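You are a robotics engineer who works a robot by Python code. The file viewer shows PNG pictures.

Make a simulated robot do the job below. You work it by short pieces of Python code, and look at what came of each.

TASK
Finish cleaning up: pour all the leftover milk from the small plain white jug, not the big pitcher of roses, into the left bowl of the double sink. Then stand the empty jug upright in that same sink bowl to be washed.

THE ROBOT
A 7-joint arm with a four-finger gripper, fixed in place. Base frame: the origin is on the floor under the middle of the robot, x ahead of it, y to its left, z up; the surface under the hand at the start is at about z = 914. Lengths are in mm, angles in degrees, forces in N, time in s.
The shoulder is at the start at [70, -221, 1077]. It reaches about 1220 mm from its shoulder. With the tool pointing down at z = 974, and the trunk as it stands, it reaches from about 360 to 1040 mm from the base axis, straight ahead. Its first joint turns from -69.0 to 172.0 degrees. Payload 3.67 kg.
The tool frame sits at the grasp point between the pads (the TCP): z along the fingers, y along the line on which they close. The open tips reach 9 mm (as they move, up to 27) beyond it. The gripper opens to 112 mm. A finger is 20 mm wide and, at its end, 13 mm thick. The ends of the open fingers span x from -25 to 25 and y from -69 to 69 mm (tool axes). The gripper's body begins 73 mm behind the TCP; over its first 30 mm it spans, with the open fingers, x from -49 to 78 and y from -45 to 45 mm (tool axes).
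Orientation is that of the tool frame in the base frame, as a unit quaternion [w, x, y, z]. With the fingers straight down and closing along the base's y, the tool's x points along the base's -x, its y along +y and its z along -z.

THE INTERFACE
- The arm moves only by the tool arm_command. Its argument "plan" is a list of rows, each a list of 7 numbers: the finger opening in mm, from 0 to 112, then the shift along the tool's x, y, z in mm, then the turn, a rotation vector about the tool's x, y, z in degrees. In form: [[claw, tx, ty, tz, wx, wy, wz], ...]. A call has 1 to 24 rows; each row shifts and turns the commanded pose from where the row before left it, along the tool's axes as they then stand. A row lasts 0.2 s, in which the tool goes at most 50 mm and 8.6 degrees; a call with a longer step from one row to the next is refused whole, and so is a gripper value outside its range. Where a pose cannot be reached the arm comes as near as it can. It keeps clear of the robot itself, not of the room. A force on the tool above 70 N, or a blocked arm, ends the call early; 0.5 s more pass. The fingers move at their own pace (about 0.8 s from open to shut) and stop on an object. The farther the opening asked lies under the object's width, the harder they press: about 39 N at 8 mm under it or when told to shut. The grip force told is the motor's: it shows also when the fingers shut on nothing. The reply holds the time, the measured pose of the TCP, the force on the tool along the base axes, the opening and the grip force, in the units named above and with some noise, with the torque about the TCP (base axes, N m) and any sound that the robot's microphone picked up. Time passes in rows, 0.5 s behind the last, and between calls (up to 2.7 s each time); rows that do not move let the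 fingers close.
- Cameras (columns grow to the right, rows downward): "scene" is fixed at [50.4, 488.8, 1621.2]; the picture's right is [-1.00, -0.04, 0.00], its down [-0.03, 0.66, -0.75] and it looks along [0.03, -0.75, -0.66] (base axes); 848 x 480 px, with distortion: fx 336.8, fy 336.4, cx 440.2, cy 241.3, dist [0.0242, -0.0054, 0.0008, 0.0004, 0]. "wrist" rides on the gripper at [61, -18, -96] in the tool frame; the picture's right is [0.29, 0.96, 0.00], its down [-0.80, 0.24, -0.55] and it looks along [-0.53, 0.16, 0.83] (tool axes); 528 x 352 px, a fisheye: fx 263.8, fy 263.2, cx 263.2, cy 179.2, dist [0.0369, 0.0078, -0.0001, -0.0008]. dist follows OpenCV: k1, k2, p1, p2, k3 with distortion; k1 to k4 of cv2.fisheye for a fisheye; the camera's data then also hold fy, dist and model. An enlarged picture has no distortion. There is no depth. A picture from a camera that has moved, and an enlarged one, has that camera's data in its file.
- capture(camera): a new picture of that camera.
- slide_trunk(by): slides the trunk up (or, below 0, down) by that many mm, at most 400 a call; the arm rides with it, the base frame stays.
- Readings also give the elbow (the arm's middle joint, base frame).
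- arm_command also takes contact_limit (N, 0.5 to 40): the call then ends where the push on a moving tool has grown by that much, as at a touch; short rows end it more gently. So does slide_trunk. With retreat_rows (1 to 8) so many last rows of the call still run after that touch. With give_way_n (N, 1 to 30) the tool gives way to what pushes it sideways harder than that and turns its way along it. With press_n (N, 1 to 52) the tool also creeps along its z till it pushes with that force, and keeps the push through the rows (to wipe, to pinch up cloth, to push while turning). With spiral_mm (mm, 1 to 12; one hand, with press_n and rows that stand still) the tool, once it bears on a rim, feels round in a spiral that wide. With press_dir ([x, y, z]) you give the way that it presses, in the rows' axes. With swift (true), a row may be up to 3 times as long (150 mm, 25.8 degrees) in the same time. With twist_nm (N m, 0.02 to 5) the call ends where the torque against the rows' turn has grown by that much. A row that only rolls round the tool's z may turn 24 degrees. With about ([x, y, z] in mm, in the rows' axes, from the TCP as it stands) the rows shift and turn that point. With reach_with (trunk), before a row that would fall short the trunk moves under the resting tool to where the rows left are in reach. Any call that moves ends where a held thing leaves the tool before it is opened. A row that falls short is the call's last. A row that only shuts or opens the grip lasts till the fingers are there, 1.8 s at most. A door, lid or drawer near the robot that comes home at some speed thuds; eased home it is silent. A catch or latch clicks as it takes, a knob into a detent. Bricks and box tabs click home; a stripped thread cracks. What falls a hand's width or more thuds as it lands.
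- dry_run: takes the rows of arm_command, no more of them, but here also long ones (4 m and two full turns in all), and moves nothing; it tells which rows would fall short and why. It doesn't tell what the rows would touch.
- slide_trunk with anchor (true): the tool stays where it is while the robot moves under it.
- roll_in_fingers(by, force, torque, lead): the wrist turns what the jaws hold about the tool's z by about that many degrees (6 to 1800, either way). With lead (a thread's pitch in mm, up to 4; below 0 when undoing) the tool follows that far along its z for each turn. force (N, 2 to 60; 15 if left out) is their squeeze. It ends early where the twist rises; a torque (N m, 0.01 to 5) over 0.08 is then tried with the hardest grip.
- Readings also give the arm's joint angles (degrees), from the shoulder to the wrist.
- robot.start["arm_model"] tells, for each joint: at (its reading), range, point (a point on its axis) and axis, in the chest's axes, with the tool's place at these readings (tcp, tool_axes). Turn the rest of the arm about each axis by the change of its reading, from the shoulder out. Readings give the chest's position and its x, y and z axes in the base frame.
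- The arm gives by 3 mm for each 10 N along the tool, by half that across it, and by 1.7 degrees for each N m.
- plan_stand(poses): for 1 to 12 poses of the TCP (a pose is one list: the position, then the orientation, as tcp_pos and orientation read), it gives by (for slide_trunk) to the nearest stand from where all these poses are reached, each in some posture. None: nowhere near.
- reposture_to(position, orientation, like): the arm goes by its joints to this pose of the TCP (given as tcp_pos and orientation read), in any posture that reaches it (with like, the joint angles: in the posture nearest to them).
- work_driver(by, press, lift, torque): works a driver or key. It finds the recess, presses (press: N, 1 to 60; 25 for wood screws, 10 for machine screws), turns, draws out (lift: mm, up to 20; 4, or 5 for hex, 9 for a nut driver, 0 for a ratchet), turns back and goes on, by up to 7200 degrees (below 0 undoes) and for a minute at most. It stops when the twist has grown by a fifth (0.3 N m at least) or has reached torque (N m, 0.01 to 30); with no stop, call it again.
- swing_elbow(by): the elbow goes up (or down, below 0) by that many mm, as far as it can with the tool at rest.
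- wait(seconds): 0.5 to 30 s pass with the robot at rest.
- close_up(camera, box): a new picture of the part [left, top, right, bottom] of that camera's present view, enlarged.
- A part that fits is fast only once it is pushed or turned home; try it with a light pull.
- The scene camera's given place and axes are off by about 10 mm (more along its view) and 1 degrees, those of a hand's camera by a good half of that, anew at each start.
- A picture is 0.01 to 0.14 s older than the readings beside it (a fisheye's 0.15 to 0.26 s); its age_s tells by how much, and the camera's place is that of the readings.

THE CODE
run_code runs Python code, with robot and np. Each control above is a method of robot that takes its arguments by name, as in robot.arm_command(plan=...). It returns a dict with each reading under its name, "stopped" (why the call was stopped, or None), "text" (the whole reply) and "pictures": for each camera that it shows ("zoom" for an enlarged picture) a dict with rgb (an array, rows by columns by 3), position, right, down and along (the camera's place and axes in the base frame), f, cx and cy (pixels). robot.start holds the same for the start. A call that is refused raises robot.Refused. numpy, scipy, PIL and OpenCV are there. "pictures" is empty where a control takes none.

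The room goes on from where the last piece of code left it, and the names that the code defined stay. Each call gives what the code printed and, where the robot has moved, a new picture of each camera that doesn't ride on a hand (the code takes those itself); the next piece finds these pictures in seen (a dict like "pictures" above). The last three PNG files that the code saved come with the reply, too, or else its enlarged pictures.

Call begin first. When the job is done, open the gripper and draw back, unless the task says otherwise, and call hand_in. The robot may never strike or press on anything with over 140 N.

Request:
begin()

```text
The code runs in /workdir/runs/start0.
clock: 0.0
tcp_pos: [716.6, -163.6, 1189.4]
orientation: [0.0, 0.0, 1.0, 0.0]
force: [-1.1, -0.1, 0.3]
ft_torque: [0.04, 0.0, 0.0]
gripper_width: 111.8
grasp_force: 0.2
joint angles: [162.6, -2.0, 4.5, 95.2, 0.6, -67.3, 4.6]
elbow: [260.1, -200.0, 1560.4]
trunk travel left (down, up): [-525.0, 315.0]
chest position: [-0.4, -0.0, 1077.4]
chest axes: [[1.0, 0.0, -0.0002], [0.0, 1.0, 0.0002], [0.0002, -0.0002, 1.0]]
at 0 s; pictures: scene
```

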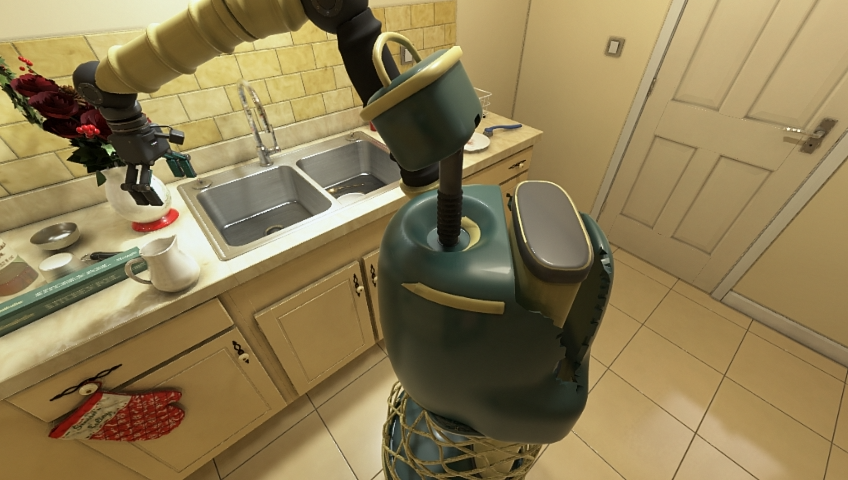

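```python
from PIL import Image
import json
print({k:v for k,v in robot.start.items() if k not in('pictures','text')})
def save(p,name): Image.fromarray(np.asarray(p['rgb']).astype(np.uint8)).save(name)
r=robot.capture(camera='wrist'); print(r['text']); pw=r['pictures']['wrist']; save(pw,'w0.png')
print({k:v for k,v in pw.items() if k!='rgb'})
r=robot.close_up(camera='scene',box=[60,170,260,320]); z1=r['pictures']['zoom']; save(z1,'z1.png')
print({k:v for k,v in z1.items() if k!='rgb'}, z1['rgb'].shape)
r=robot.close_up(camera='scene',box=[150,70,430,280]); z2=r['pictures']['zoom']; save(z2,'z2.png')
```

```text
{'stopped': None, 'clock': 0.0, 'tcp_pos': [716.6, -163.6, 1189.4], 'orientation': [0.0, 0.0, 1.0, 0.0], 'force': [-1.1, -0.1, 0.3], 'ft_torque': [0.04, 0.0, 0.0], 'gripper_width': 111.8, 'grasp_force': 0.2, 'joint angles': [162.6, -2.0, 4.5, 95.2, 0.6, -67.3, 4.6], 'elbow': [260.1, -200.0, 1560.4], 'trunk travel left (down, up)': [-525.0, 315.0], 'chest position': [-0.4, -0.0, 1077.4], 'chest axes': [[1.0, 0.0, -0.0002], [0.0, 1.0, 0.0002], [0.0002, -0.0002, 1.0]], 'arm_model': {'at': [162.63, -2.01, 4.45, 95.19, 0.64, -67.34, 4.6], 'range': [[-66.0, 170.0], [-23.0, 147.0], [-147.0, 147.0], [2.0, 144.0], [-164.0, 164.0], [-115.0, 115.0], [-172.0, 172.0]], 'point': [[69.8, -135.9, 0.1], [69.8, -221.2, 0.1], [116.3, -215.7, 149.0], [259.6, -200.0, 485.2], [414.9, -187.1, 459.8], [715.2, -162.9, 334.1], [715.2, -162.9, 279.1]], 'axis': [[0.0, -1.0, 0.0002], [0.9545, -0.0001, -0.2983], [0.2982, 0.0354, 0.9539], [-0.0845, 0.9964, -0.0105], [0.9199, 0.074, -0.3851], [0.0803, -0.9968, 0.0002], [0.0002, -0.0002, -1.0]], 'slides': [False, False, False, False, False, False, False], 'tcp': [715.2, -163.0, 112.6], 'tool_axes': [[-1.0, 0.0, -0.0002], [0.0, 1.0, -0.0002], [0.0002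, -0.0002, -1.0]]}}
taken
{'position': array([ 656.6, -180.2, 1285. ]), 'right': array([-0.2869,  0.958 ,  0.001 ]), 'down': array([0.7973, 0.2382, 0.5547]), 'along': array([ 0.5311,  0.16  , -0.832 ]), 'f': 263.8, 'cx': 263.2, 'cy': 179.2, 'fy': 263.2, 'dist': array([ 0.0369,  0.0078, -0.0001, -0.0008]), 'model': 'fisheye', 'age_s': 0.201}
{'position': array([  50.4,  488.8, 1621.2]), 'right': array([-0.9991, -0.0429,  0.    ]), 'down': array([-0.0285,  0.6622, -0.7488]), 'along': array([ 0.0321, -0.7481, -0.6628]), 'f': 1088.6, 'cx': 1315.3, 'cy': 229.2, 'age_s': 0.018} (482, 848, 3)
at 0 s; pictures: w0.png, z1.png, z2.png
```

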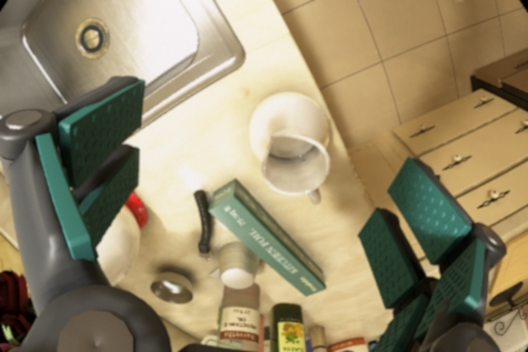

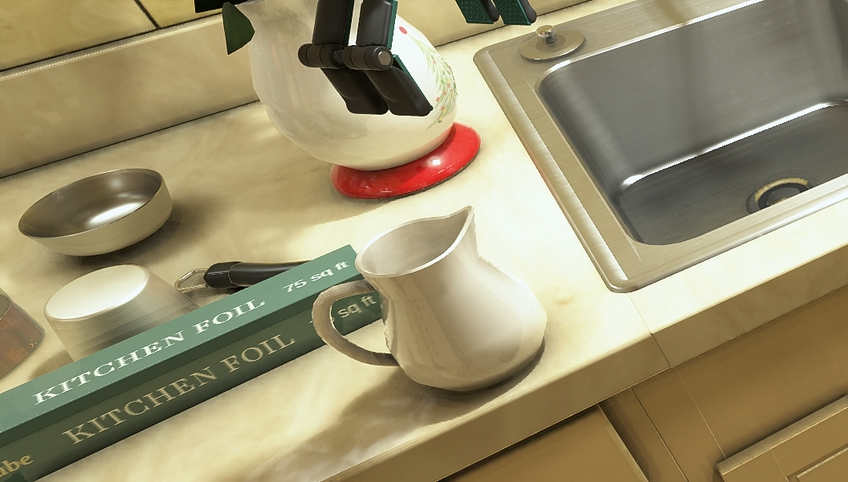

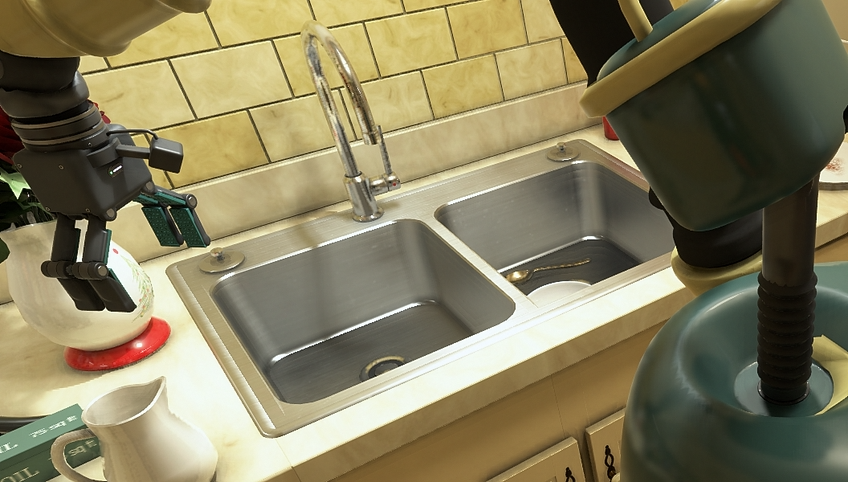

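```python
import cv2
from scipy.spatial.transform import Rotation as Rot
np.set_printoptions(precision=1,suppress=True,linewidth=150)
def ray(p,u,v):
    fx=p['f']; fy=p.get('fy',fx)
    K=np.array([[fx,0,p['cx']],[0,fy,p['cy']],[0,0,1.]])
    if p.get('model')=='fisheye':
        xd=(u-p['cx'])/fx; yd=(v-p['cy'])/fy; td=np.hypot(xd,yd); k=p['dist']; t=td
        for i in range(20): t=td/(1+k[0]*t**2+k[1]*t**4+k[2]*t**6+k[3]*t**8)
        s=np.sin(t)/max(td,1e-9); d=np.array([xd*s,yd*s,np.cos(t)])
    elif p.get('dist') is not None:
        n=cv2.undistortPoints(np.array([[[u,v]]],float),K,np.array(p['dist'],float))[0,0]; d=np.array([n[0],n[1],1.])
    else: d=np.array([(u-p['cx'])/fx,(v-p['cy'])/fy,1.])
    d=d[0]*np.array(p['right'])+d[1]*np.array(p['down'])+d[2]*np.array(p['along'])
    return np.array(p['position'],float), d/np.linalg.norm(d)
def onz(p,u,v,z):
    o,d=ray(p,u,v); return o+d*(z-o[2])/d[2]
def proj(p,X):
    X=np.atleast_2d(X)-np.array(p['position']); c=np.stack([X@np.array(p[k]) for k in('right','down','along')],1)
    fx=p['f']; fy=p.get('fy',fx)
    if p.get('model')=='fisheye':
        r=np.hypot(c[:,0],c[:,1]); t=np.arctan2(r,c[:,2]); k=p['dist']; td=t*(1+k[0]*t**2+k[1]*t**4+k[2]*t**6+k[3]*t**8)
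        x=c[:,0]/r*td; y=c[:,1]/r*td
    else:
        x=c[:,0]/c[:,2]; y=c[:,1]/c[:,2]
        if p.get('dist') is not None:
            k=p['dist']; r2=x*x+y*y; s=1+k[0]*r2+k[1]*r2**2+k[4]*r2**3
            x,y=x*s+2*k[2]*x*y+k[3]*(r2+2*x*x), y*s+k[2]*(r2+2*y*y)+2*k[3]*x*y
    return np.stack([x*fx+p['cx'],y*fy+p['cy']],1)
def tri(*obs):
    A=np.zeros((3,3));b=np.zeros(3);rs=[]
    for p,u,v in obs:
        o,d=ray(p,u,v);M=np.eye(3)-np.outer(d,d);A+=M;b+=M@o;rs.append((o,M))
    X=np.linalg.solve(A,b); return X,[round(float(np.linalg.norm(M@(X-o))),1) for o,M in rs]
sc0=robot.start['pictures']['scene']
print({k:v for k,v in sc0.items() if k!='rgb'})
print('sink corners',[onz(z2,u,v,914) for u,v in [(166,268),(268,438),(585,140)]])
print('bowl',[onz(z2,u,v,914) for u,v in [(205,285),(285,410),(525,312),(415,215)]])
print('counter edge',[onz(z1,u,v,914) for u,v in [(320,465),(655,335),(848,255)]])
print('spout',tri((z1,472,207),(pw,266,134)))
print('drain',tri((z2,383,368),(pw,92,38)))
print('rim c',tri((z1,410,247),(pw,297,166)))
print('sink corner',tri((z1,620,292),(pw,243,62)))
r=robot.close_up(camera='wrist',box=[220,70,380,220]); z3=r['pictures']['zoom']; save(z3,'z3.png')
r=robot.close_up(camera='scene',box=[110,220,220,305]); z4=r['pictures']['zoom']; save(z4,'z4.png')
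```

```text
{'position': array([  50.4,  488.8, 1621.2]), 'right': array([-1., -0.,  0.]), 'down': array([-0. ,  0.7, -0.7]), 'along': array([ 0. , -0.7, -0.7]), 'f': 336.8, 'cx': 440.2, 'cy': 241.3, 'fy': 336.4, 'dist': array([ 0., -0.,  0.,  0.,  0.]), 'model': 'radial', 'age_s': 0.018}
sink corners [array([1105. , -582.6,  914. ]), array([ 721.9, -193.7,  914. ]), array([  511.8, -1123.2,   914. ])]
bowl [array([1009.6, -535.4,  914. ]), array([ 726.9, -246.7,  914. ]), array([ 466.6, -483.2,  914. ]), array([ 755.5, -779.4,  914. ])]
counter edge [array([855.7,   4.1, 914. ]), array([ 661.2, -143.5,  914. ]), array([ 528.7, -253.2,  914. ])]
spout (array([ 754. , -147.7, 1055.4]), [1.0, 1.0])
drain (array([ 754.7, -518.7,  763.5]), [2.8, 2.8])
rim c (array([ 781.2, -105.7, 1049.2]), [0.1, 0.1])
sink corner (array([ 715.7, -190.5,  918.5]), [0.1, 0.1])
at 0 s; pictures: z3.png, z4.png
```

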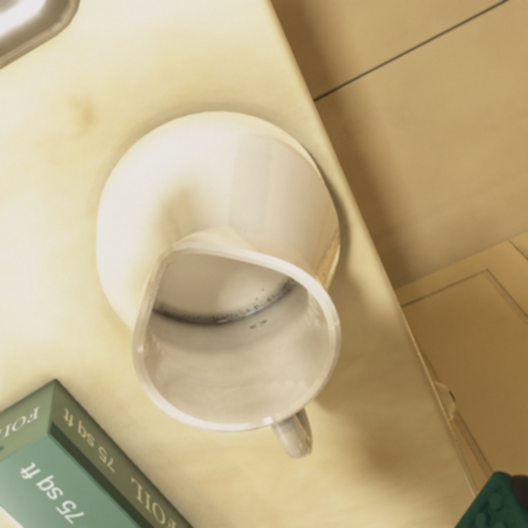

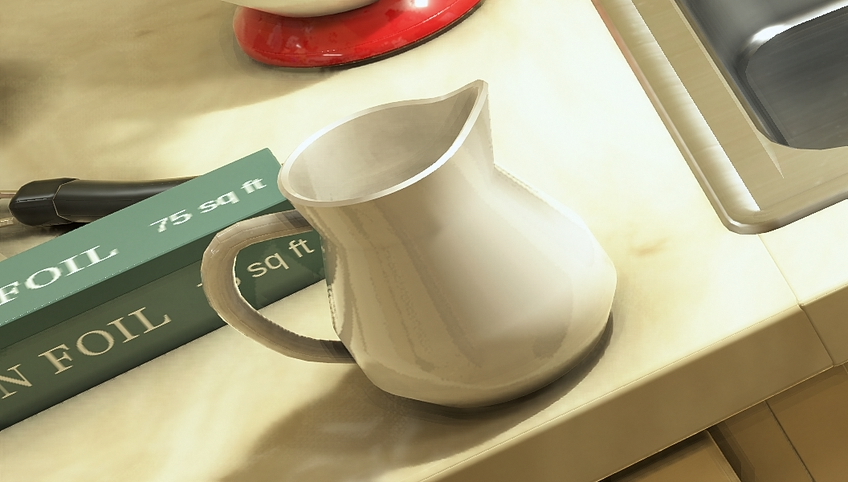

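```python
np.set_printoptions(precision=3,suppress=True,linewidth=150)
def q2R(q): return Rot.from_quat([q[1],q[2],q[3],q[0]]).as_matrix()
def R2q(R):
    q=Rot.from_matrix(R).as_quat(); return [float(q[3]),float(q[0]),float(q[1]),float(q[2])]
S={'p':np.array(robot.start['tcp_pos']),'R':q2R(robot.start['orientation']),'g':112,'r':robot.start}
def upd(r):
    S['p']=np.array(r['tcp_pos']);S['R']=q2R(r['orientation']);S['r']=r;return r
def show(r):
    print({k:r.get(k) for k in ['stopped','clock','tcp_pos','orientation','force','ft_torque','gripper_width','grasp_force','joint angles','elbow','chest position']})
    t=r['text']
    for l in t.split('\n'):
        if any(w in l.lower() for w in['sound','heard','short','stop','microphone']): print('  !!',l)
def rows_between(p0,R0,p1,R1,g,step=35,astep=6,n=None,ease=False):
    rv=Rot.from_matrix(R0.T@R1).as_rotvec(); 
    if n is None: n=max(1,int(np.ceil(max(np.linalg.norm(p1-p0)/step,np.degrees(np.linalg.norm(rv))/astep)*(1.57 if ease else 1))))
    out=[];pp,RR=p0,R0
    for i in range(1,n+1):
        s=i/n
        if ease: s=(1-np.cos(np.pi*s))/2
        p=p0+(p1-p0)*s;R=R0@Rot.from_rotvec(rv*s).as_matrix()
        out.append([float(g)]+list(map(float,RR.T@(p-pp)))+list(map(float,np.degrees(Rot.from_matrix(RR.T@R).as_rotvec()))));pp,RR=p,R
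    return out
def go(p,R=None,g=None,step=35,astep=6,ease=False,quiet=False,**kw):
    R=S['R'] if R is None else R
    if g is not None:S['g']=g
    rows=rows_between(S['p'],S['R'],np.array(p,float),R,S['g'],step,astep,ease=ease)
    for i in range(0,len(rows),24):
        r=upd(robot.arm_command(plan=rows[i:i+24],**kw))
        if r['stopped']: break
    if not quiet or r['stopped']: show(r)
    return r
def wr(name=None):
    p=robot.capture(camera='wrist')['pictures']['wrist']
    if name: save(p,name)
    return p
def zoom(cam,box,name=None):
    p=robot.close_up(camera=cam,box=[int(b) for b in box])['pictures']['zoom']
    if name: save(p,name)
    return p
def Rz(a): return Rot.from_euler('z',a,degrees=True).as_matrix()
Rdown=np.array([[-1,0,0],[0,1,0],[0,0,-1.]])
def zoom_at(cam,X,half,name=None,asp=1.0):
    p=robot.capture(camera=cam)['pictures'][cam]; u,v=proj(p,X)[0]; H,W=p['rgb'].shape[:2]
    return zoom(cam,[max(0,u-half*asp),max(0,v-half),min(W,u+half*asp),min(H,v+half)],name)
r=go([640,-60,1200],Rz(-20)@Rdown)
robot.wait(seconds=0.5)
w1=wr('w1.png'); j1=zoom_at('wrist',[781,-105,990],75,'j1.png')
```

```text
{'stopped': None, 'clock': 2.2, 'tcp_pos': [638.8, -62.1, 1201.2], 'orientation': [0.001, 0.172, 0.985, 0.002], 'force': [0.0, -0.5, -0.7], 'ft_torque': [0.01, -0.02, 0.0], 'gripper_width': 111.8, 'grasp_force': 0.0, 'joint angles': [169.7, -4.4, 14.3, 102.4, 1.8, -66.3, 33.9], 'elbow': [195.5, -172.9, 1579.9], 'chest position': [-0.5, -0.2, 1077.3]}
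at 3 s; pictures: scene, w1.png, j1.png
```

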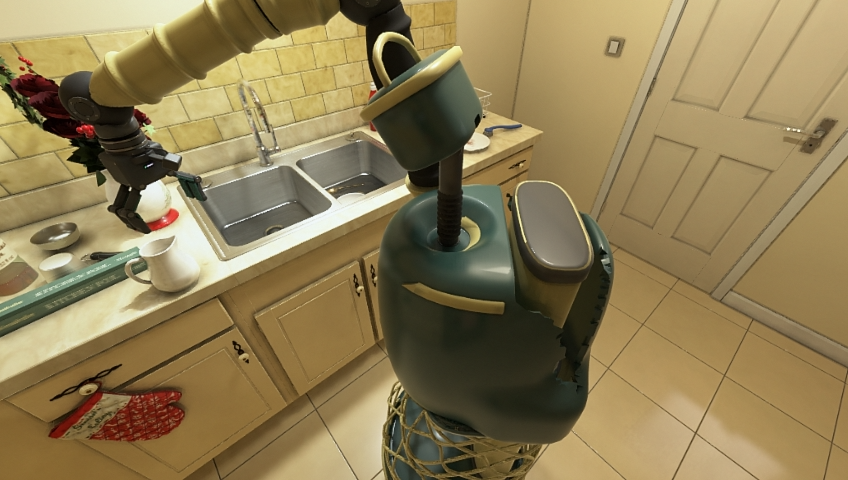

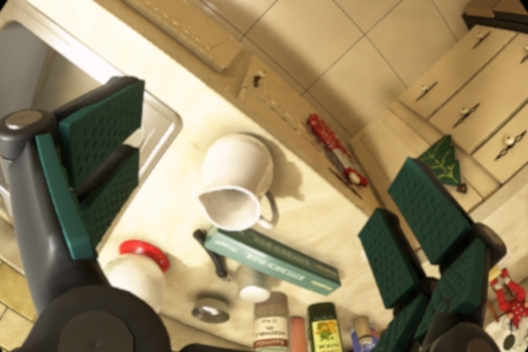

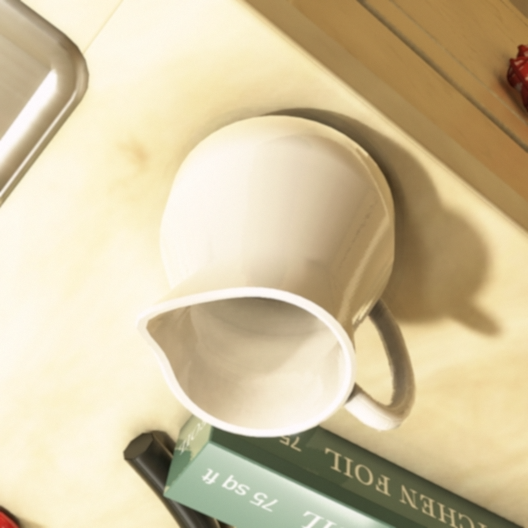

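```python
AM=robot.start['arm_model']; q0=np.array(AM['at']); PT=np.array(AM['point']); AX=np.array(AM['axis']); AX/=np.linalg.norm(AX,axis=1)[:,None]; RNG=np.array(AM['range'])
def fk(q,cz=1077.4,full=False):
    R=np.eye(3);t=np.zeros(3);pts=[];axs=[]
    for i in range(7):
        pts.append(R@PT[i]+t);axs.append(R@AX[i])
        Ri=Rot.from_rotvec(AX[i]*np.radians(q[i]-q0[i])).as_matrix()
        t=t+R@(PT[i]-Ri@PT[i]);R=R@Ri
    c=np.array([0,0,cz]); p=R@np.array(AM['tcp'])+t+c; Rt=R@np.array(AM['tool_axes']).T
    return (p,Rt,np.array(pts)+c,np.array(axs)) if full else (p,Rt)
print(fk(S['r']['joint angles']),S['p'],S['R'])
camoff=np.array([61,-18,-96.])
Rv=Rz(0)@Rdown
r=go(np.array([781,-105,1290])-Rv@camoff,Rv)
robot.wait(seconds=0.5)
w2=wr('w2.png'); j2=zoom_at('wrist',[781,-105,1000],75,'j2.png')
```

```text
(array([ 638.91 ,  -59.841, 1201.687]), array([[-0.941,  0.338,  0.004],
       [ 0.338,  0.941,  0.001],
       [-0.004,  0.002, -1.   ]])) [ 638.8  -62.1 1201.2] [[-0.941  0.339  0.003]
 [ 0.339  0.941  0.004]
 [-0.001  0.004 -1.   ]]
{'stopped': None, 'clock': 5.0, 'tcp_pos': [843.0, -84.4, 1190.8], 'orientation': [-0.002, 0.0, 1.0, -0.001], 'force': [0.5, -0.5, 0.2], 'ft_torque': [-0.03, -0.02, -0.04], 'gripper_width': 111.8, 'grasp_force': 0.1, 'joint angles': [147.0, -1.3, 14.7, 71.7, -7.4, -76.3, 14.9], 'elbow': [383.8, -200.4, 1492.8], 'chest position': [-0.1, -0.1, 1077.0]}
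at 6 s; pictures: scene, w2.png, j2.png
```

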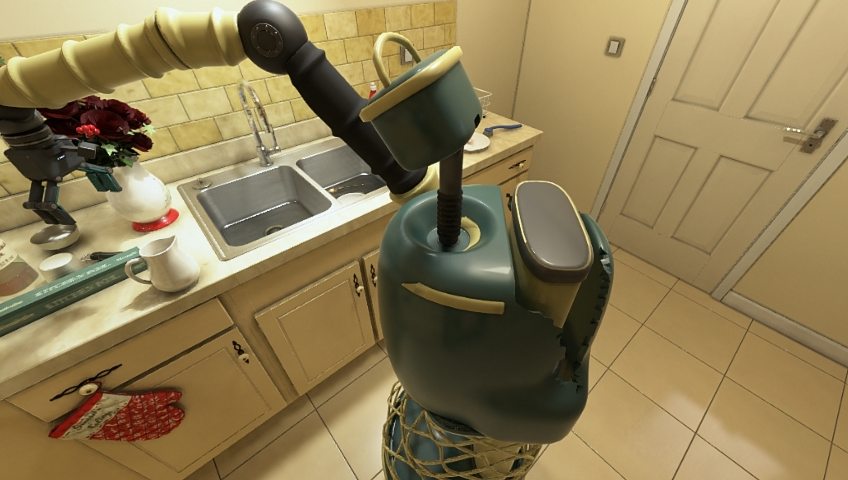

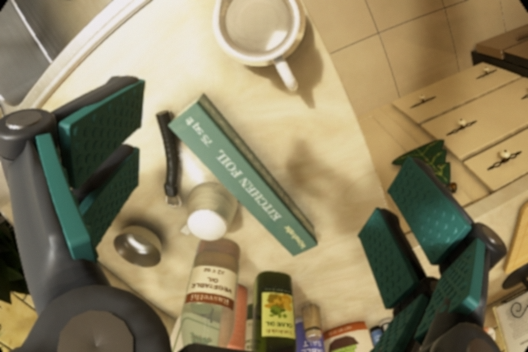

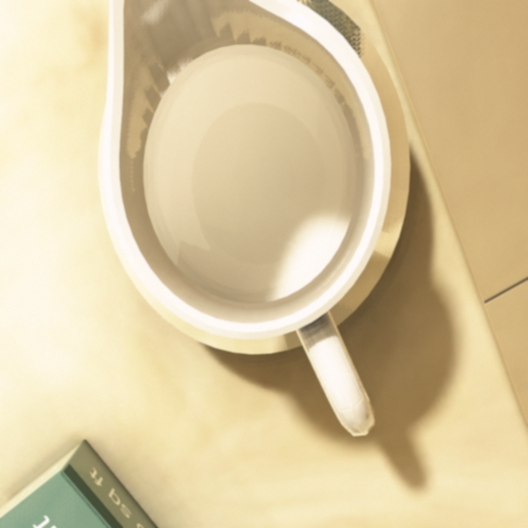

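```python
def Ry(a): return Rot.from_euler('y',a,degrees=True).as_matrix()
def dry(poses,p0=None,R0=None):
    pp=S['p'] if p0 is None else p0;RR=S['R'] if R0 is None else R0;rows=[]
    for p,R in poses:
        rows+=rows_between(pp,RR,np.array(p,float),R,S['g'],n=1);pp,RR=np.array(p,float),R
    r=robot.dry_run(plan=rows); print(r['text']); return r
# top view with centred jug
Rv=Ry(25)@Rdown
print(Rv)
pv=np.array([781,-105,1290])-Rv@camoff; print(pv)
r=go(pv,Rv); robot.wait(seconds=0.5)
w3=wr('w3.png'); j3=zoom_at('wrist',[781,-105,1000],70,'j3.png')
Rs=Rz(-33)@Ry(-35)@Rdown
cs=np.array([781,-105,1030])+260*np.array([-0.839,0.545,0]); ps=cs-Rs@camoff; print(Rs,ps)
dry([([700,-20,1220],Rz(-33)@Rdown),(ps+[0,0,200],Rs),(ps,Rs)])
```

```text
[[-0.906  0.    -0.423]
 [ 0.     1.     0.   ]
 [ 0.423  0.    -0.906]]
[ 795.713  -87.    1177.215]
{'stopped': None, 'clock': 7.1, 'tcp_pos': [794.0, -87.4, 1179.0], 'orientation': [-0.215, 0.004, 0.977, -0.001], 'force': [0.4, -0.5, 0.8], 'ft_torque': [-0.01, 0.0, 0.02], 'gripper_width': 111.8, 'grasp_force': 0.0, 'joint angles': [140.7, -0.9, 15.5, 65.1, -3.0, -100.8, 15.2], 'elbow': [424.0, -202.6, 1460.4], 'chest position': [-0.7, 0.1, 1077.1]}
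[[-0.687  0.545  0.481]
 [ 0.446  0.839 -0.312]
 [-0.574  0.    -0.819]] [660.75   -5.408 986.35 ]
every row is in reach
at 8 s; pictures: scene, w3.png, j3.png
```

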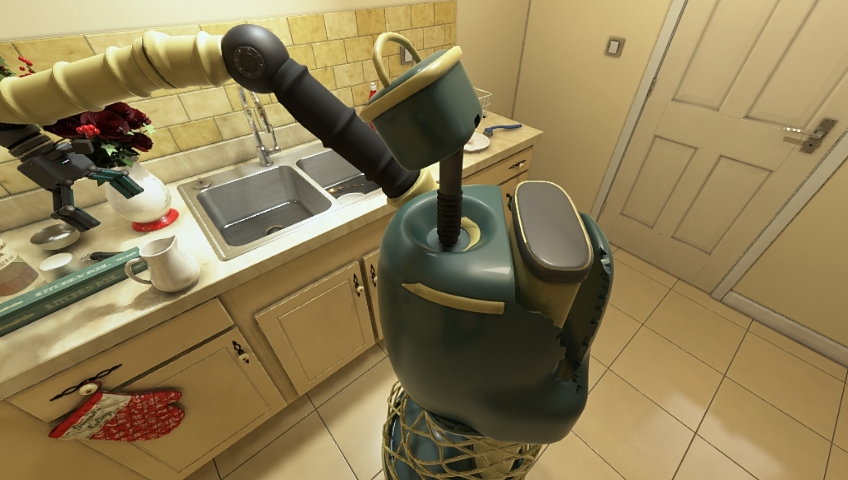

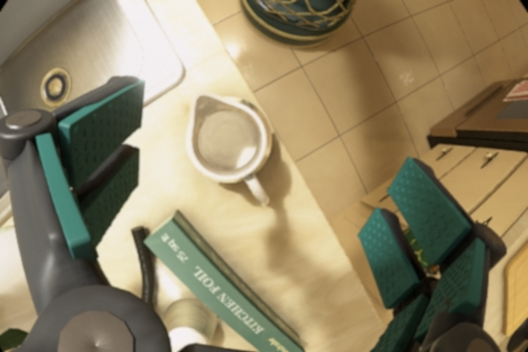

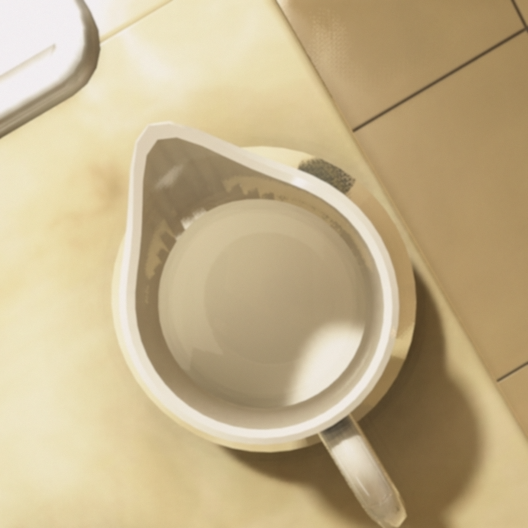

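```python
cs=np.array([781,-105,1040])+275*np.array([-0.839,0.545,0]); ps=cs-Rs@camoff
r=go([700,-20,1220],Rz(-33)@Rdown)
r=go(ps+[0,0,160],Rs)
robot.wait(seconds=0.5)
w4=wr('w4.png'); 
r=go(ps,Rs); robot.wait(seconds=0.5)
w5=wr('w5.png'); j5=zoom_at('wrist',[785,-95,985],95,'j5.png')
```

```text
{'stopped': None, 'clock': 9.4, 'tcp_pos': [701.5, -20.5, 1221.3], 'orientation': [0.001, 0.282, 0.96, 0.002], 'force': [0.8, -0.3, 0.0], 'ft_torque': [-0.04, -0.01, -0.01], 'gripper_width': 111.8, 'grasp_force': 0.0, 'joint angles': [164.0, -9.1, 12.8, 90.8, 5.4, -71.3, 45.9], 'elbow': [245.4, -132.3, 1560.7], 'chest position': [-0.6, 0.3, 1077.5]}
{'stopped': None, 'clock': 11.0, 'tcp_pos': [647.1, 1.2, 1155.1], 'orientation': [0.288, 0.271, 0.915, -0.085], 'force': [0.3, 0.1, 0.5], 'ft_torque': [-0.03, 0.0, 0.02], 'gripper_width': 111.8, 'grasp_force': 0.0, 'joint angles': [169.7, -4.9, 32.2, 113.2, -45.5, -49.1, 94.1], 'elbow': [195.6, -155.5, 1578.8], 'chest position': [-0.5, 0.4, 1077.2]}
{'stopped': None, 'clock': 13.1, 'tcp_pos': [645.9, 6.5, 998.1], 'orientation': [0.286, 0.27, 0.915, -0.088], 'force': [0.0, -0.3, 0.1], 'ft_torque': [-0.05, 0.0, -0.01], 'gripper_width': 111.8, 'grasp_force': 0.1, 'joint angles': [157.5, -7.8, 33.0, 119.7, -65.1, -42.0, 117.8], 'elbow': [294.5, -131.9, 1539.6], 'chest position': [0.3, 0.3, 1077.4]}
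at 14 s; pictures: scene, w4.png, w5.png, j5.png
```

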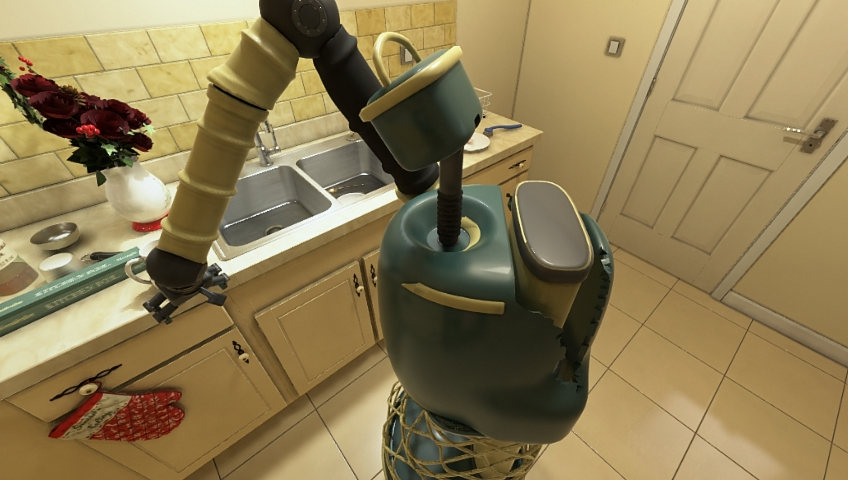

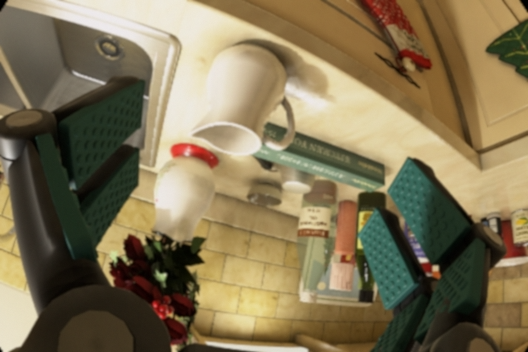

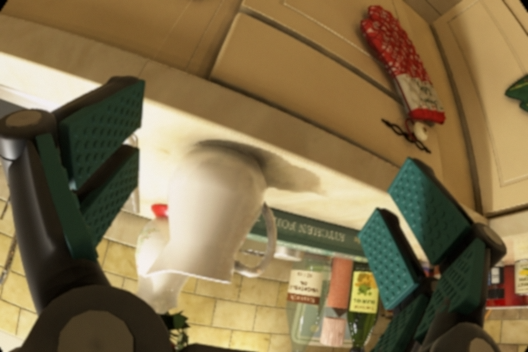

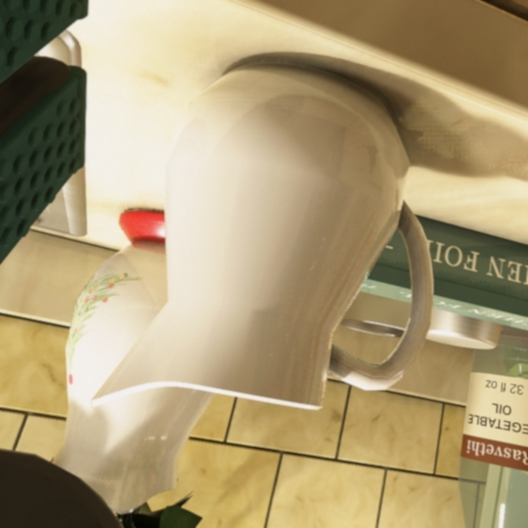

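```python
j4=None
print('spout',tri((j1,138,323),(j3,147,127),(j5,94,401),(z4,483,81)))
print('spout wrist only',tri((j1,138,323),(j3,147,127),(j5,94,401)))
# rim circle from top view
rimpx=[(398,300),(385,360),(345,415),(290,438),(230,436),(170,405),(135,360),(120,310),(385,245),(350,200)]
def circ(P):
    A=np.c_[2*P[:,0],2*P[:,1],np.ones(len(P))];s=np.linalg.lstsq(A,(P[:,:2]**2).sum(1),rcond=None)[0];return s[:2],np.sqrt(s[2]+s[0]**2+s[1]**2)
rim1=[(354,370),(340,405),(305,429),(260,436),(215,425),(185,402),(345,335),(315,305),(270,289)]
for z in(1040,1045,1050,1055):
    print(z,circ(np.array([onz(j3,u,v,z) for u,v in rimpx])),circ(np.array([onz(j1,u,v,z) for u,v in rim1])))
print('handle',[onz(j3,u,v,1020) for u,v in[(322,433),(352,416),(395,526)]],[onz(j2,u,v,1015) for u,v in[(297,332),(328,313),(360,436)]])
from PIL import ImageDraw
def rect(p,O,ex,ey,xr,yr,sc=4,grid=10):
    xs=np.arange(xr[0],xr[1],1/sc);ys=np.arange(yr[1],yr[0],-1/sc)
    X,Y=np.meshgrid(xs,ys);P=O+X[...,None]*ex+Y[...,None]*ey
    uv=proj(p,P.reshape(-1,3)).reshape(*X.shape,2).astype(np.float32)
    im=Image.fromarray(cv2.remap(np.asarray(p['rgb']).astype(np.uint8),uv[...,0],uv[...,1],cv2.INTER_CUBIC));d=ImageDraw.Draw(im,'RGBA')
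    for x in range(int(np.ceil(xr[0]/grid))*grid,int(xr[1]),grid):
        u=(x-xr[0])*sc;d.line([u,0,u,im.size[1]],fill=(0,0,255,60));d.text((u+1,0),str(x),fill=(255,0,0,255))
    for y in range(int(np.ceil(yr[0]/grid))*grid,int(yr[1]),grid):
        v=(yr[1]-y)*sc;d.line([0,v,im.size[0],v],fill=(0,0,255,60));d.text((0,v),str(y),fill=(255,0,0,255))
    return im
```

```text
spout (array([ 753.685, -144.075, 1059.681]), [2.2, 1.1, 0.8, 1.9])
spout wrist only (array([ 754.197, -143.847, 1060.349]), [1.4, 1.5, 1.0])
1040 (array([ 787.62 , -108.302]), np.float64(37.56600143148355)) (array([ 794.923, -107.96 ]), np.float64(37.170604818161706))
1045 (array([ 787.509, -108.236]), np.float64(36.820348366135384)) (array([ 790.69 , -106.959]), np.float64(36.448284475800165))
1050 (array([ 787.397, -108.171]), np.float64(36.07469530081748)) (array([ 786.457, -105.957]), np.float64(35.725964133451754))
1055 (array([ 787.286, -108.105]), np.float64(35.3290422354802)) (array([ 782.224, -104.955]), np.float64(35.00364379109907))
handle [array([ 820.863,  -81.961, 1020.   ]), array([ 813.595,  -74.369, 1020.   ]), array([ 844.017,  -52.566, 1020.   ])] [array([ 815.407,  -84.627, 1015.   ]), array([ 807.45 ,  -76.989, 1015.   ]), array([ 839.815,  -54.224, 1015.   ])]
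at 14 s; pictures: none, as the robot has not moved
```

```python
J=np.array([786.5,-107,914.]); az=-133; es=np.array([np.cos(np.radians(az)),np.sin(np.radians(az)),0]); ez=np.array([0,0,1.]); el=np.cross(ez,es)
rect(j5,J,es,ez,(-100,90),(-20,170)).save('a.png')
rect(j3,J+[0,0,135],es,el,(-100,90),(-70,70)).save('b.png')
rect(z4,J,es,ez,(-100,90),(-20,170)).save('c.png')
```

```text
at 14 s; pictures: a.png, b.png, c.png
```

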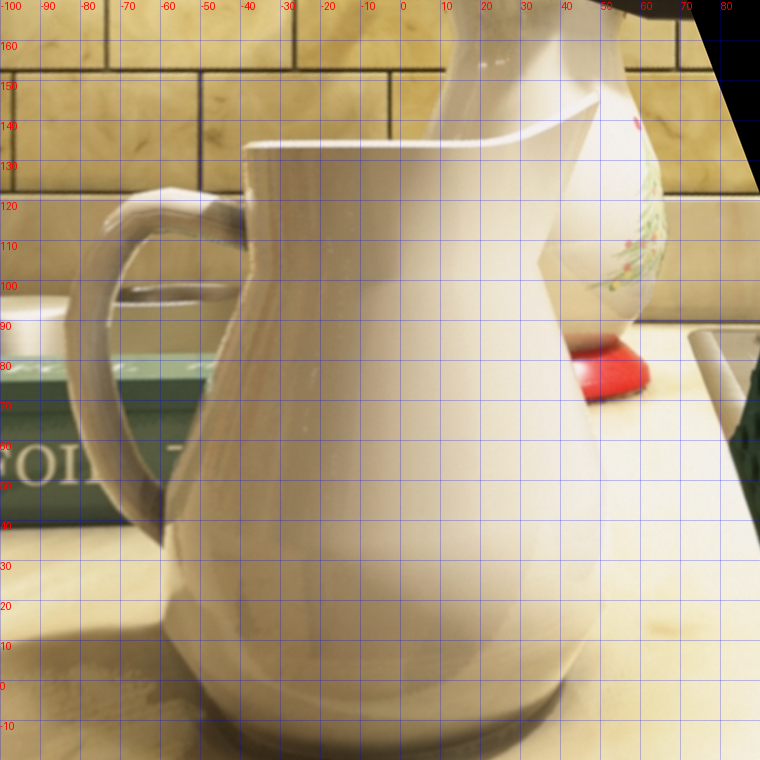

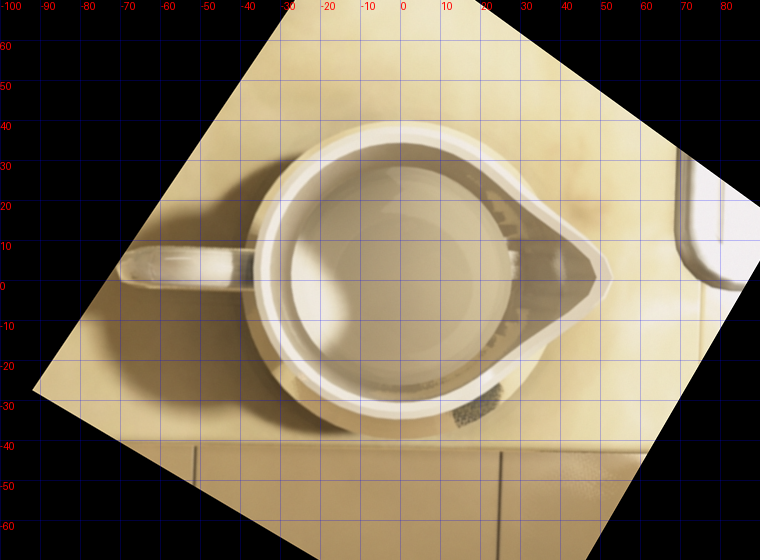

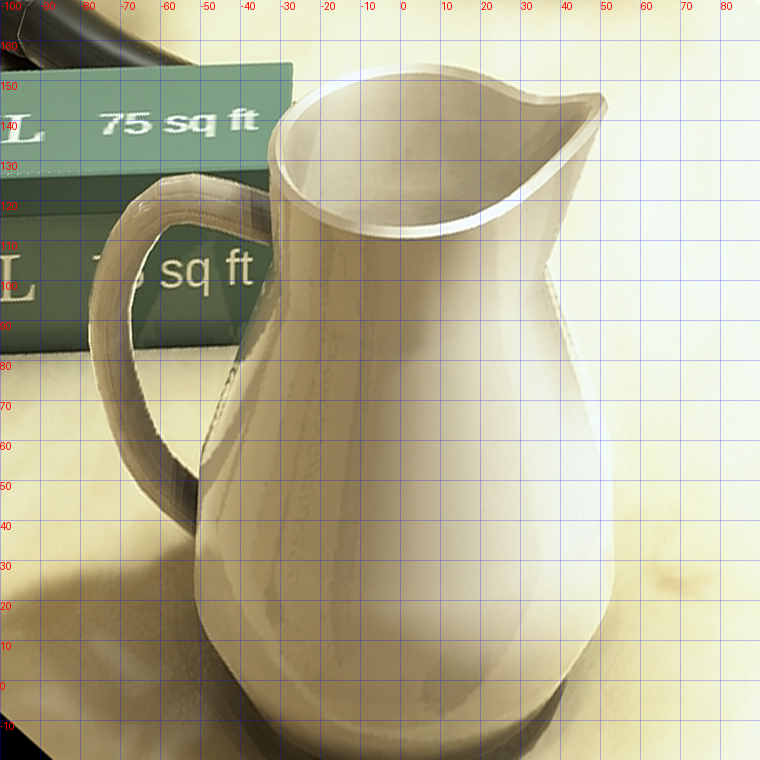

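```python
r=go(ps+[0,0,170],Rs)
Rv=Rz(-45)@Ry(-0)@Rdown
r=go([660,-150,1200],Rv)
r=go([620,-370,1200],Rv); robot.wait(seconds=0.5)
w6=wr(); Image.fromarray(w6['rgb']).resize((1056,704),Image.LANCZOS).save('w6.png')
```

```text
{'stopped': None, 'clock': 15.2, 'tcp_pos': [648.1, 0.9, 1165.6], 'orientation': [0.29, 0.27, 0.914, -0.086], 'force': [0.2, -0.1, 0.0], 'ft_torque': [-0.03, 0.01, -0.02], 'gripper_width': 111.8, 'grasp_force': 0.1, 'joint angles': [161.0, 7.2, 43.5, 112.7, -61.2, -62.8, 104.7], 'elbow': [263.5, -264.7, 1563.4], 'chest position': [0.3, -0.1, 1076.8]}
{'stopped': None, 'clock': 17.1, 'tcp_pos': [662.9, -150.7, 1198.0], 'orientation': [0.0, 0.383, 0.924, 0.002], 'force': [-1.3, 0.1, 0.6], 'ft_torque': [0.0, 0.01, 0.02], 'gripper_width': 111.8, 'grasp_force': 0.0, 'joint angles': [154.3, 29.7, 41.6, 102.0, -39.2, -78.8, 87.9], 'elbow': [294.3, -456.4, 1485.1], 'chest position': [1.0, -0.7, 1076.8]}
{'stopped': None, 'clock': 19.5, 'tcp_pos': [616.8, -372.6, 1201.4], 'orientation': [-0.002, 0.383, 0.924, 0.001], 'force': [-0.1, -0.3, -0.4], 'ft_torque': [0.03, 0.0, 0.04], 'gripper_width': 111.8, 'grasp_force': 0.1, 'joint angles': [160.4, 52.7, 38.2, 105.4, -52.7, -92.5, 80.1], 'elbow': [207.1, -622.0, 1379.8], 'chest position': [0.2, -0.1, 1076.3]}
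at 20 s; pictures: scene, w6.png
```

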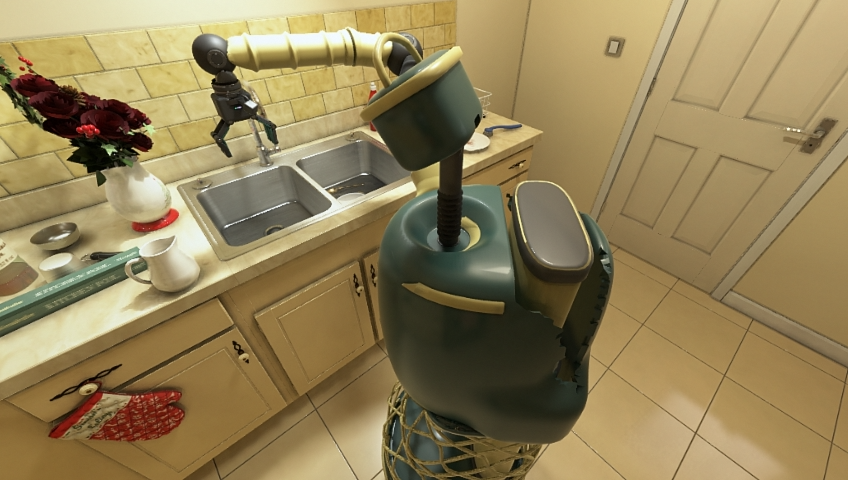

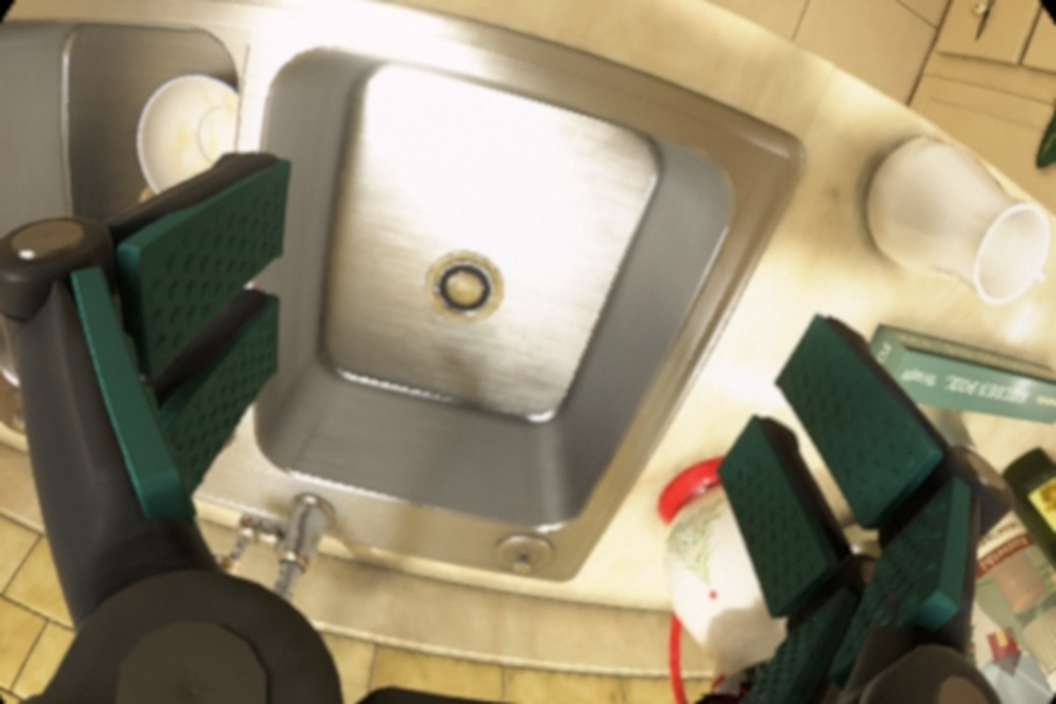

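```python
D=tri((w6,232,143.3),(pw,92,38),(w3,56,86),(w4,110,47),(z2,383,369));print('drain',D)
print(tri((w6,232,143.3),(pw,92,38),(w3,56,86),(w4,110,47)))
O=np.array([D[0][0],D[0][1],0])
rect(w6,O+[0,0,918],es,el,(-300,300),(-300,300),sc=1.5,grid=50).save('a.png')
rect(w6,O+[0,0,D[0][2]],es,el,(-300,300),(-300,300),sc=1.5,grid=50).save('b.png')
print(es,el)
r=go([600,-380,1200],Rz(-80)@Ry(-25)@Rdown); robot.wait(seconds=0.5)
w7=wr(); Image.fromarray(w7['rgb']).resize((1056,704),Image.LANCZOS).save('w7.png')
```

```text
drain (array([ 758.591, -528.05 ,  749.522]), [1.0, 3.6, 3.8, 7.6, 6.0])
(array([ 758.674, -533.007,  742.609]), [4.2, 2.4, 4.2, 4.6])
[-0.682 -0.731  0.   ] [ 0.731 -0.682  0.   ]
{'stopped': None, 'clock': 22.0, 'tcp_pos': [600.4, -378.1, 1200.3], 'orientation': [0.167, 0.629, 0.747, -0.139], 'force': [-0.2, 0.3, 0.4], 'ft_torque': [0.02, 0.03, -0.01], 'gripper_width': 111.8, 'grasp_force': 0.0, 'joint angles': [164.9, 44.7, 33.1, 113.6, -67.5, -95.0, 120.8], 'elbow': [199.1, -572.4, 1437.3], 'chest position': [-0.0, 0.0, 1077.5]}
at 23 s; pictures: scene, a.png, b.png, w7.png
```

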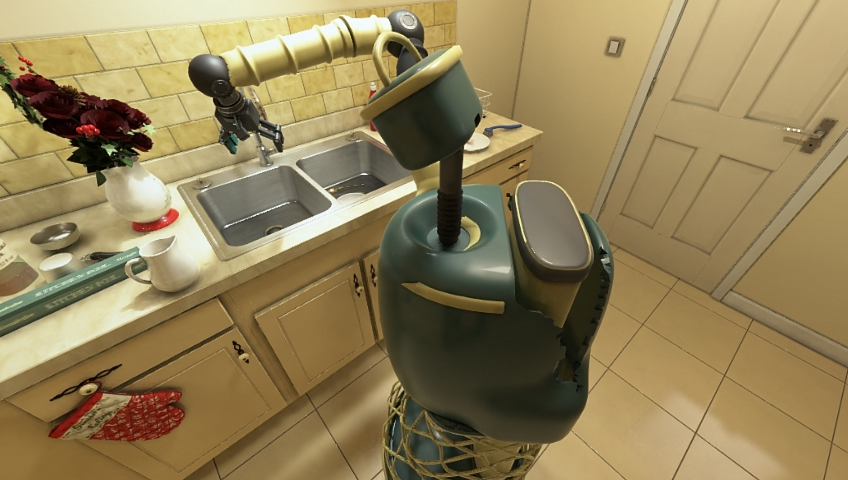

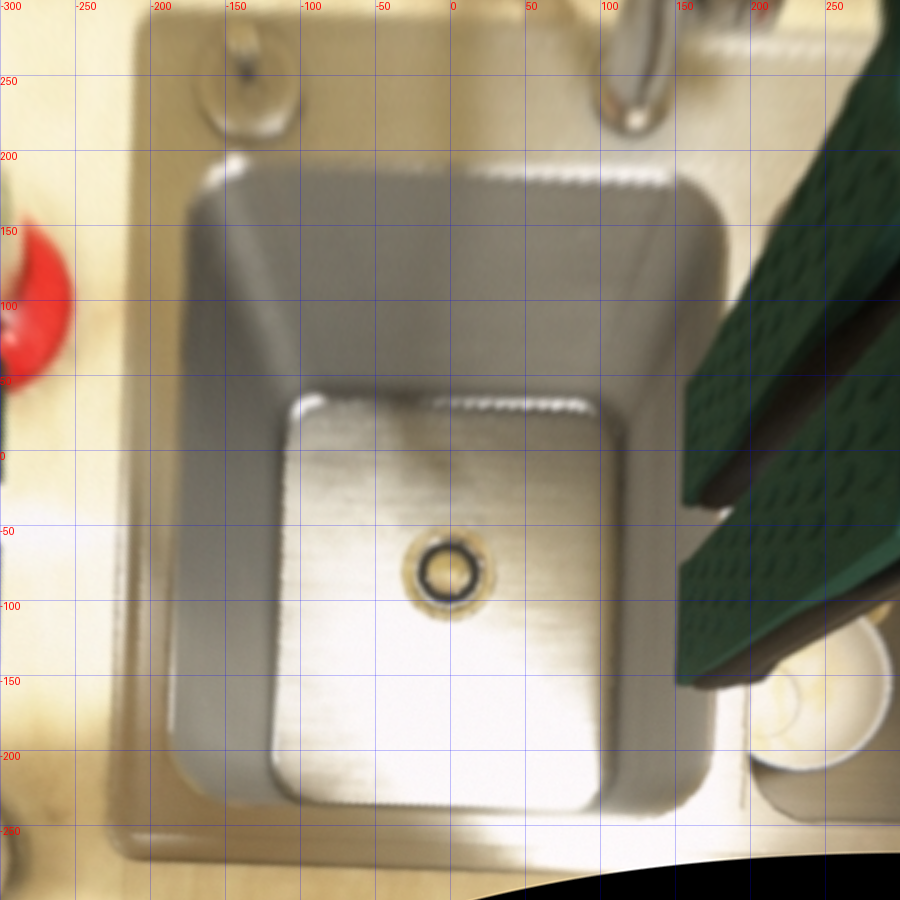

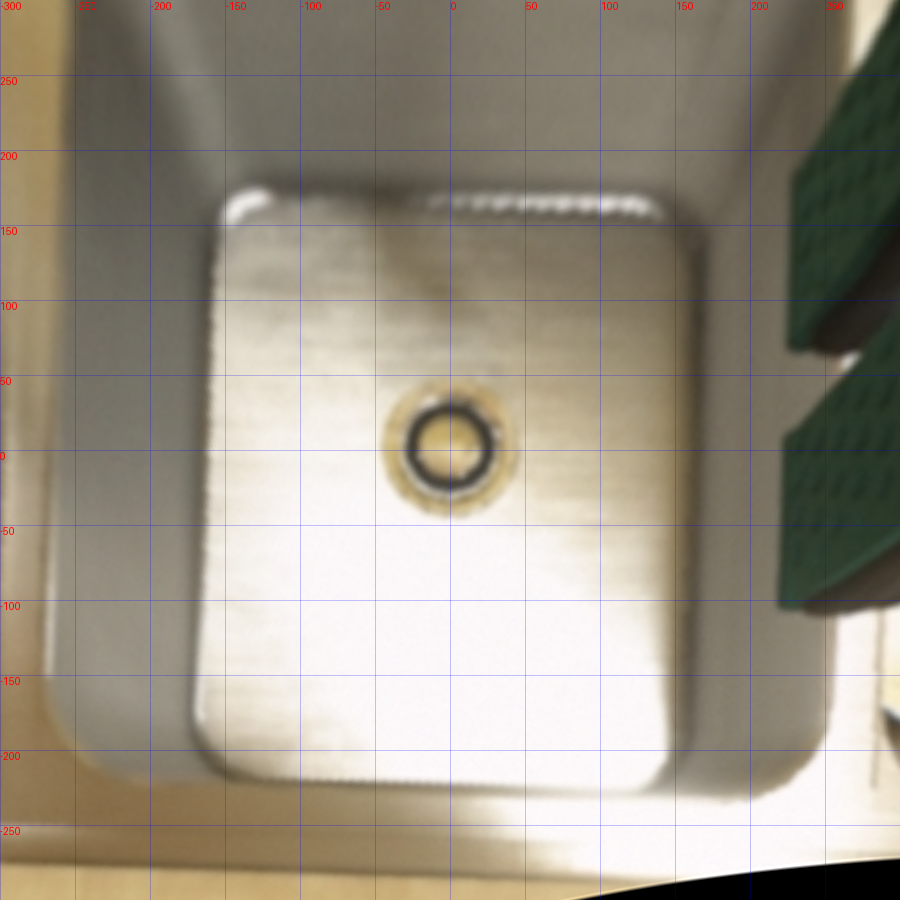

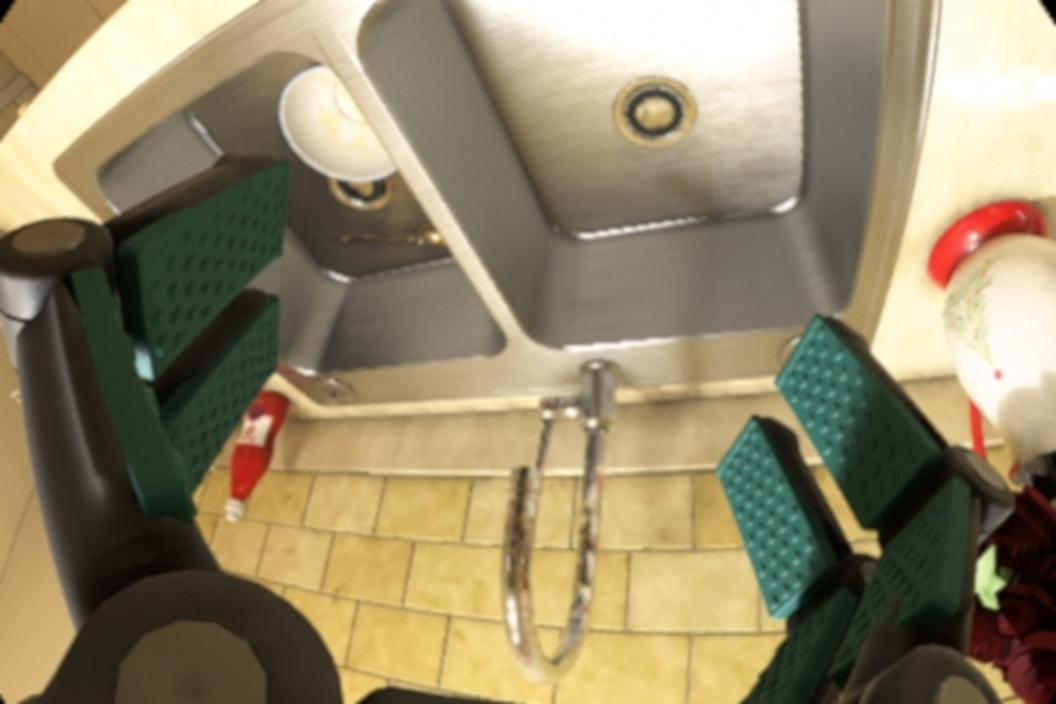

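```python
def sk(X): X=np.array(X)-O; return np.array([X@es,X@el,X[2]]).round(0)
def P(s,l,z): return O+s*es+l*el+z*ez
a=tri((w7,263,234),(z2,373,143));print('outlet',a,sk(a[0]))
a=tri((w7,270,338),(z2,312,25));print('top',a,sk(a[0]))
a=tri((w7,299,187),(z2,368,213),(w6,157,255));print('base',a,sk(a[0]))
print('drain',tri((w7,327.5,55.5),(w6,232,143.3),(pw,92,38),(w3,56,86),(w4,110,47)))
print('jug',sk(J+[0,0,135]))
a=tri((w4,195,153),(z1,405,165),(w1,142,254));print('pitcher base',a,sk(a[0]))
a=tri((w4,161,309),(sc0,88,130));print('berries',a,sk(a[0]))
sc=seen['scene']
a=tri((w4,133,247),(sc,140,141));print('rose near sink',a,sk(a[0]))
print('shoulder',sk([70,-221,1077]))
Image.fromarray(w4['rgb']).resize((1056,704),Image.LANCZOS).save('w4.png')
z5=zoom('scene',[0,40,300,260],'z5.png')
```

```text
outlet (array([ 730.774, -680.743, 1099.887]), [3.1, 3.1]) [ 131.   84. 1100.]
top (array([ 767.482, -688.597, 1272.564]), [2.4, 2.4]) [ 111.  116. 1273.]
base (array([ 858.278, -792.731,  907.459]), [2.6, 5.4, 2.9]) [126. 253. 907.]
drain (array([ 758.464, -527.443,  748.   ]), [7.2, 1.9, 4.3, 5.2, 6.1])
jug [-327. -267. 1049.]
pitcher base (array([1072.083, -396.664,  888.406]), [1.6, 4.6, 3.5]) [-310.  140.  888.]
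berries (array([ 926.435, -263.325, 1277.443]), [2.4, 2.4]) [-308.  -58. 1277.]
rose near sink (array([ 969.222, -415.008, 1179.15 ]), [1.9, 1.9]) [-226.   77. 1179.]
shoulder [ 245. -713. 1077.]
at 23 s; pictures: w4.png, z5.png
```

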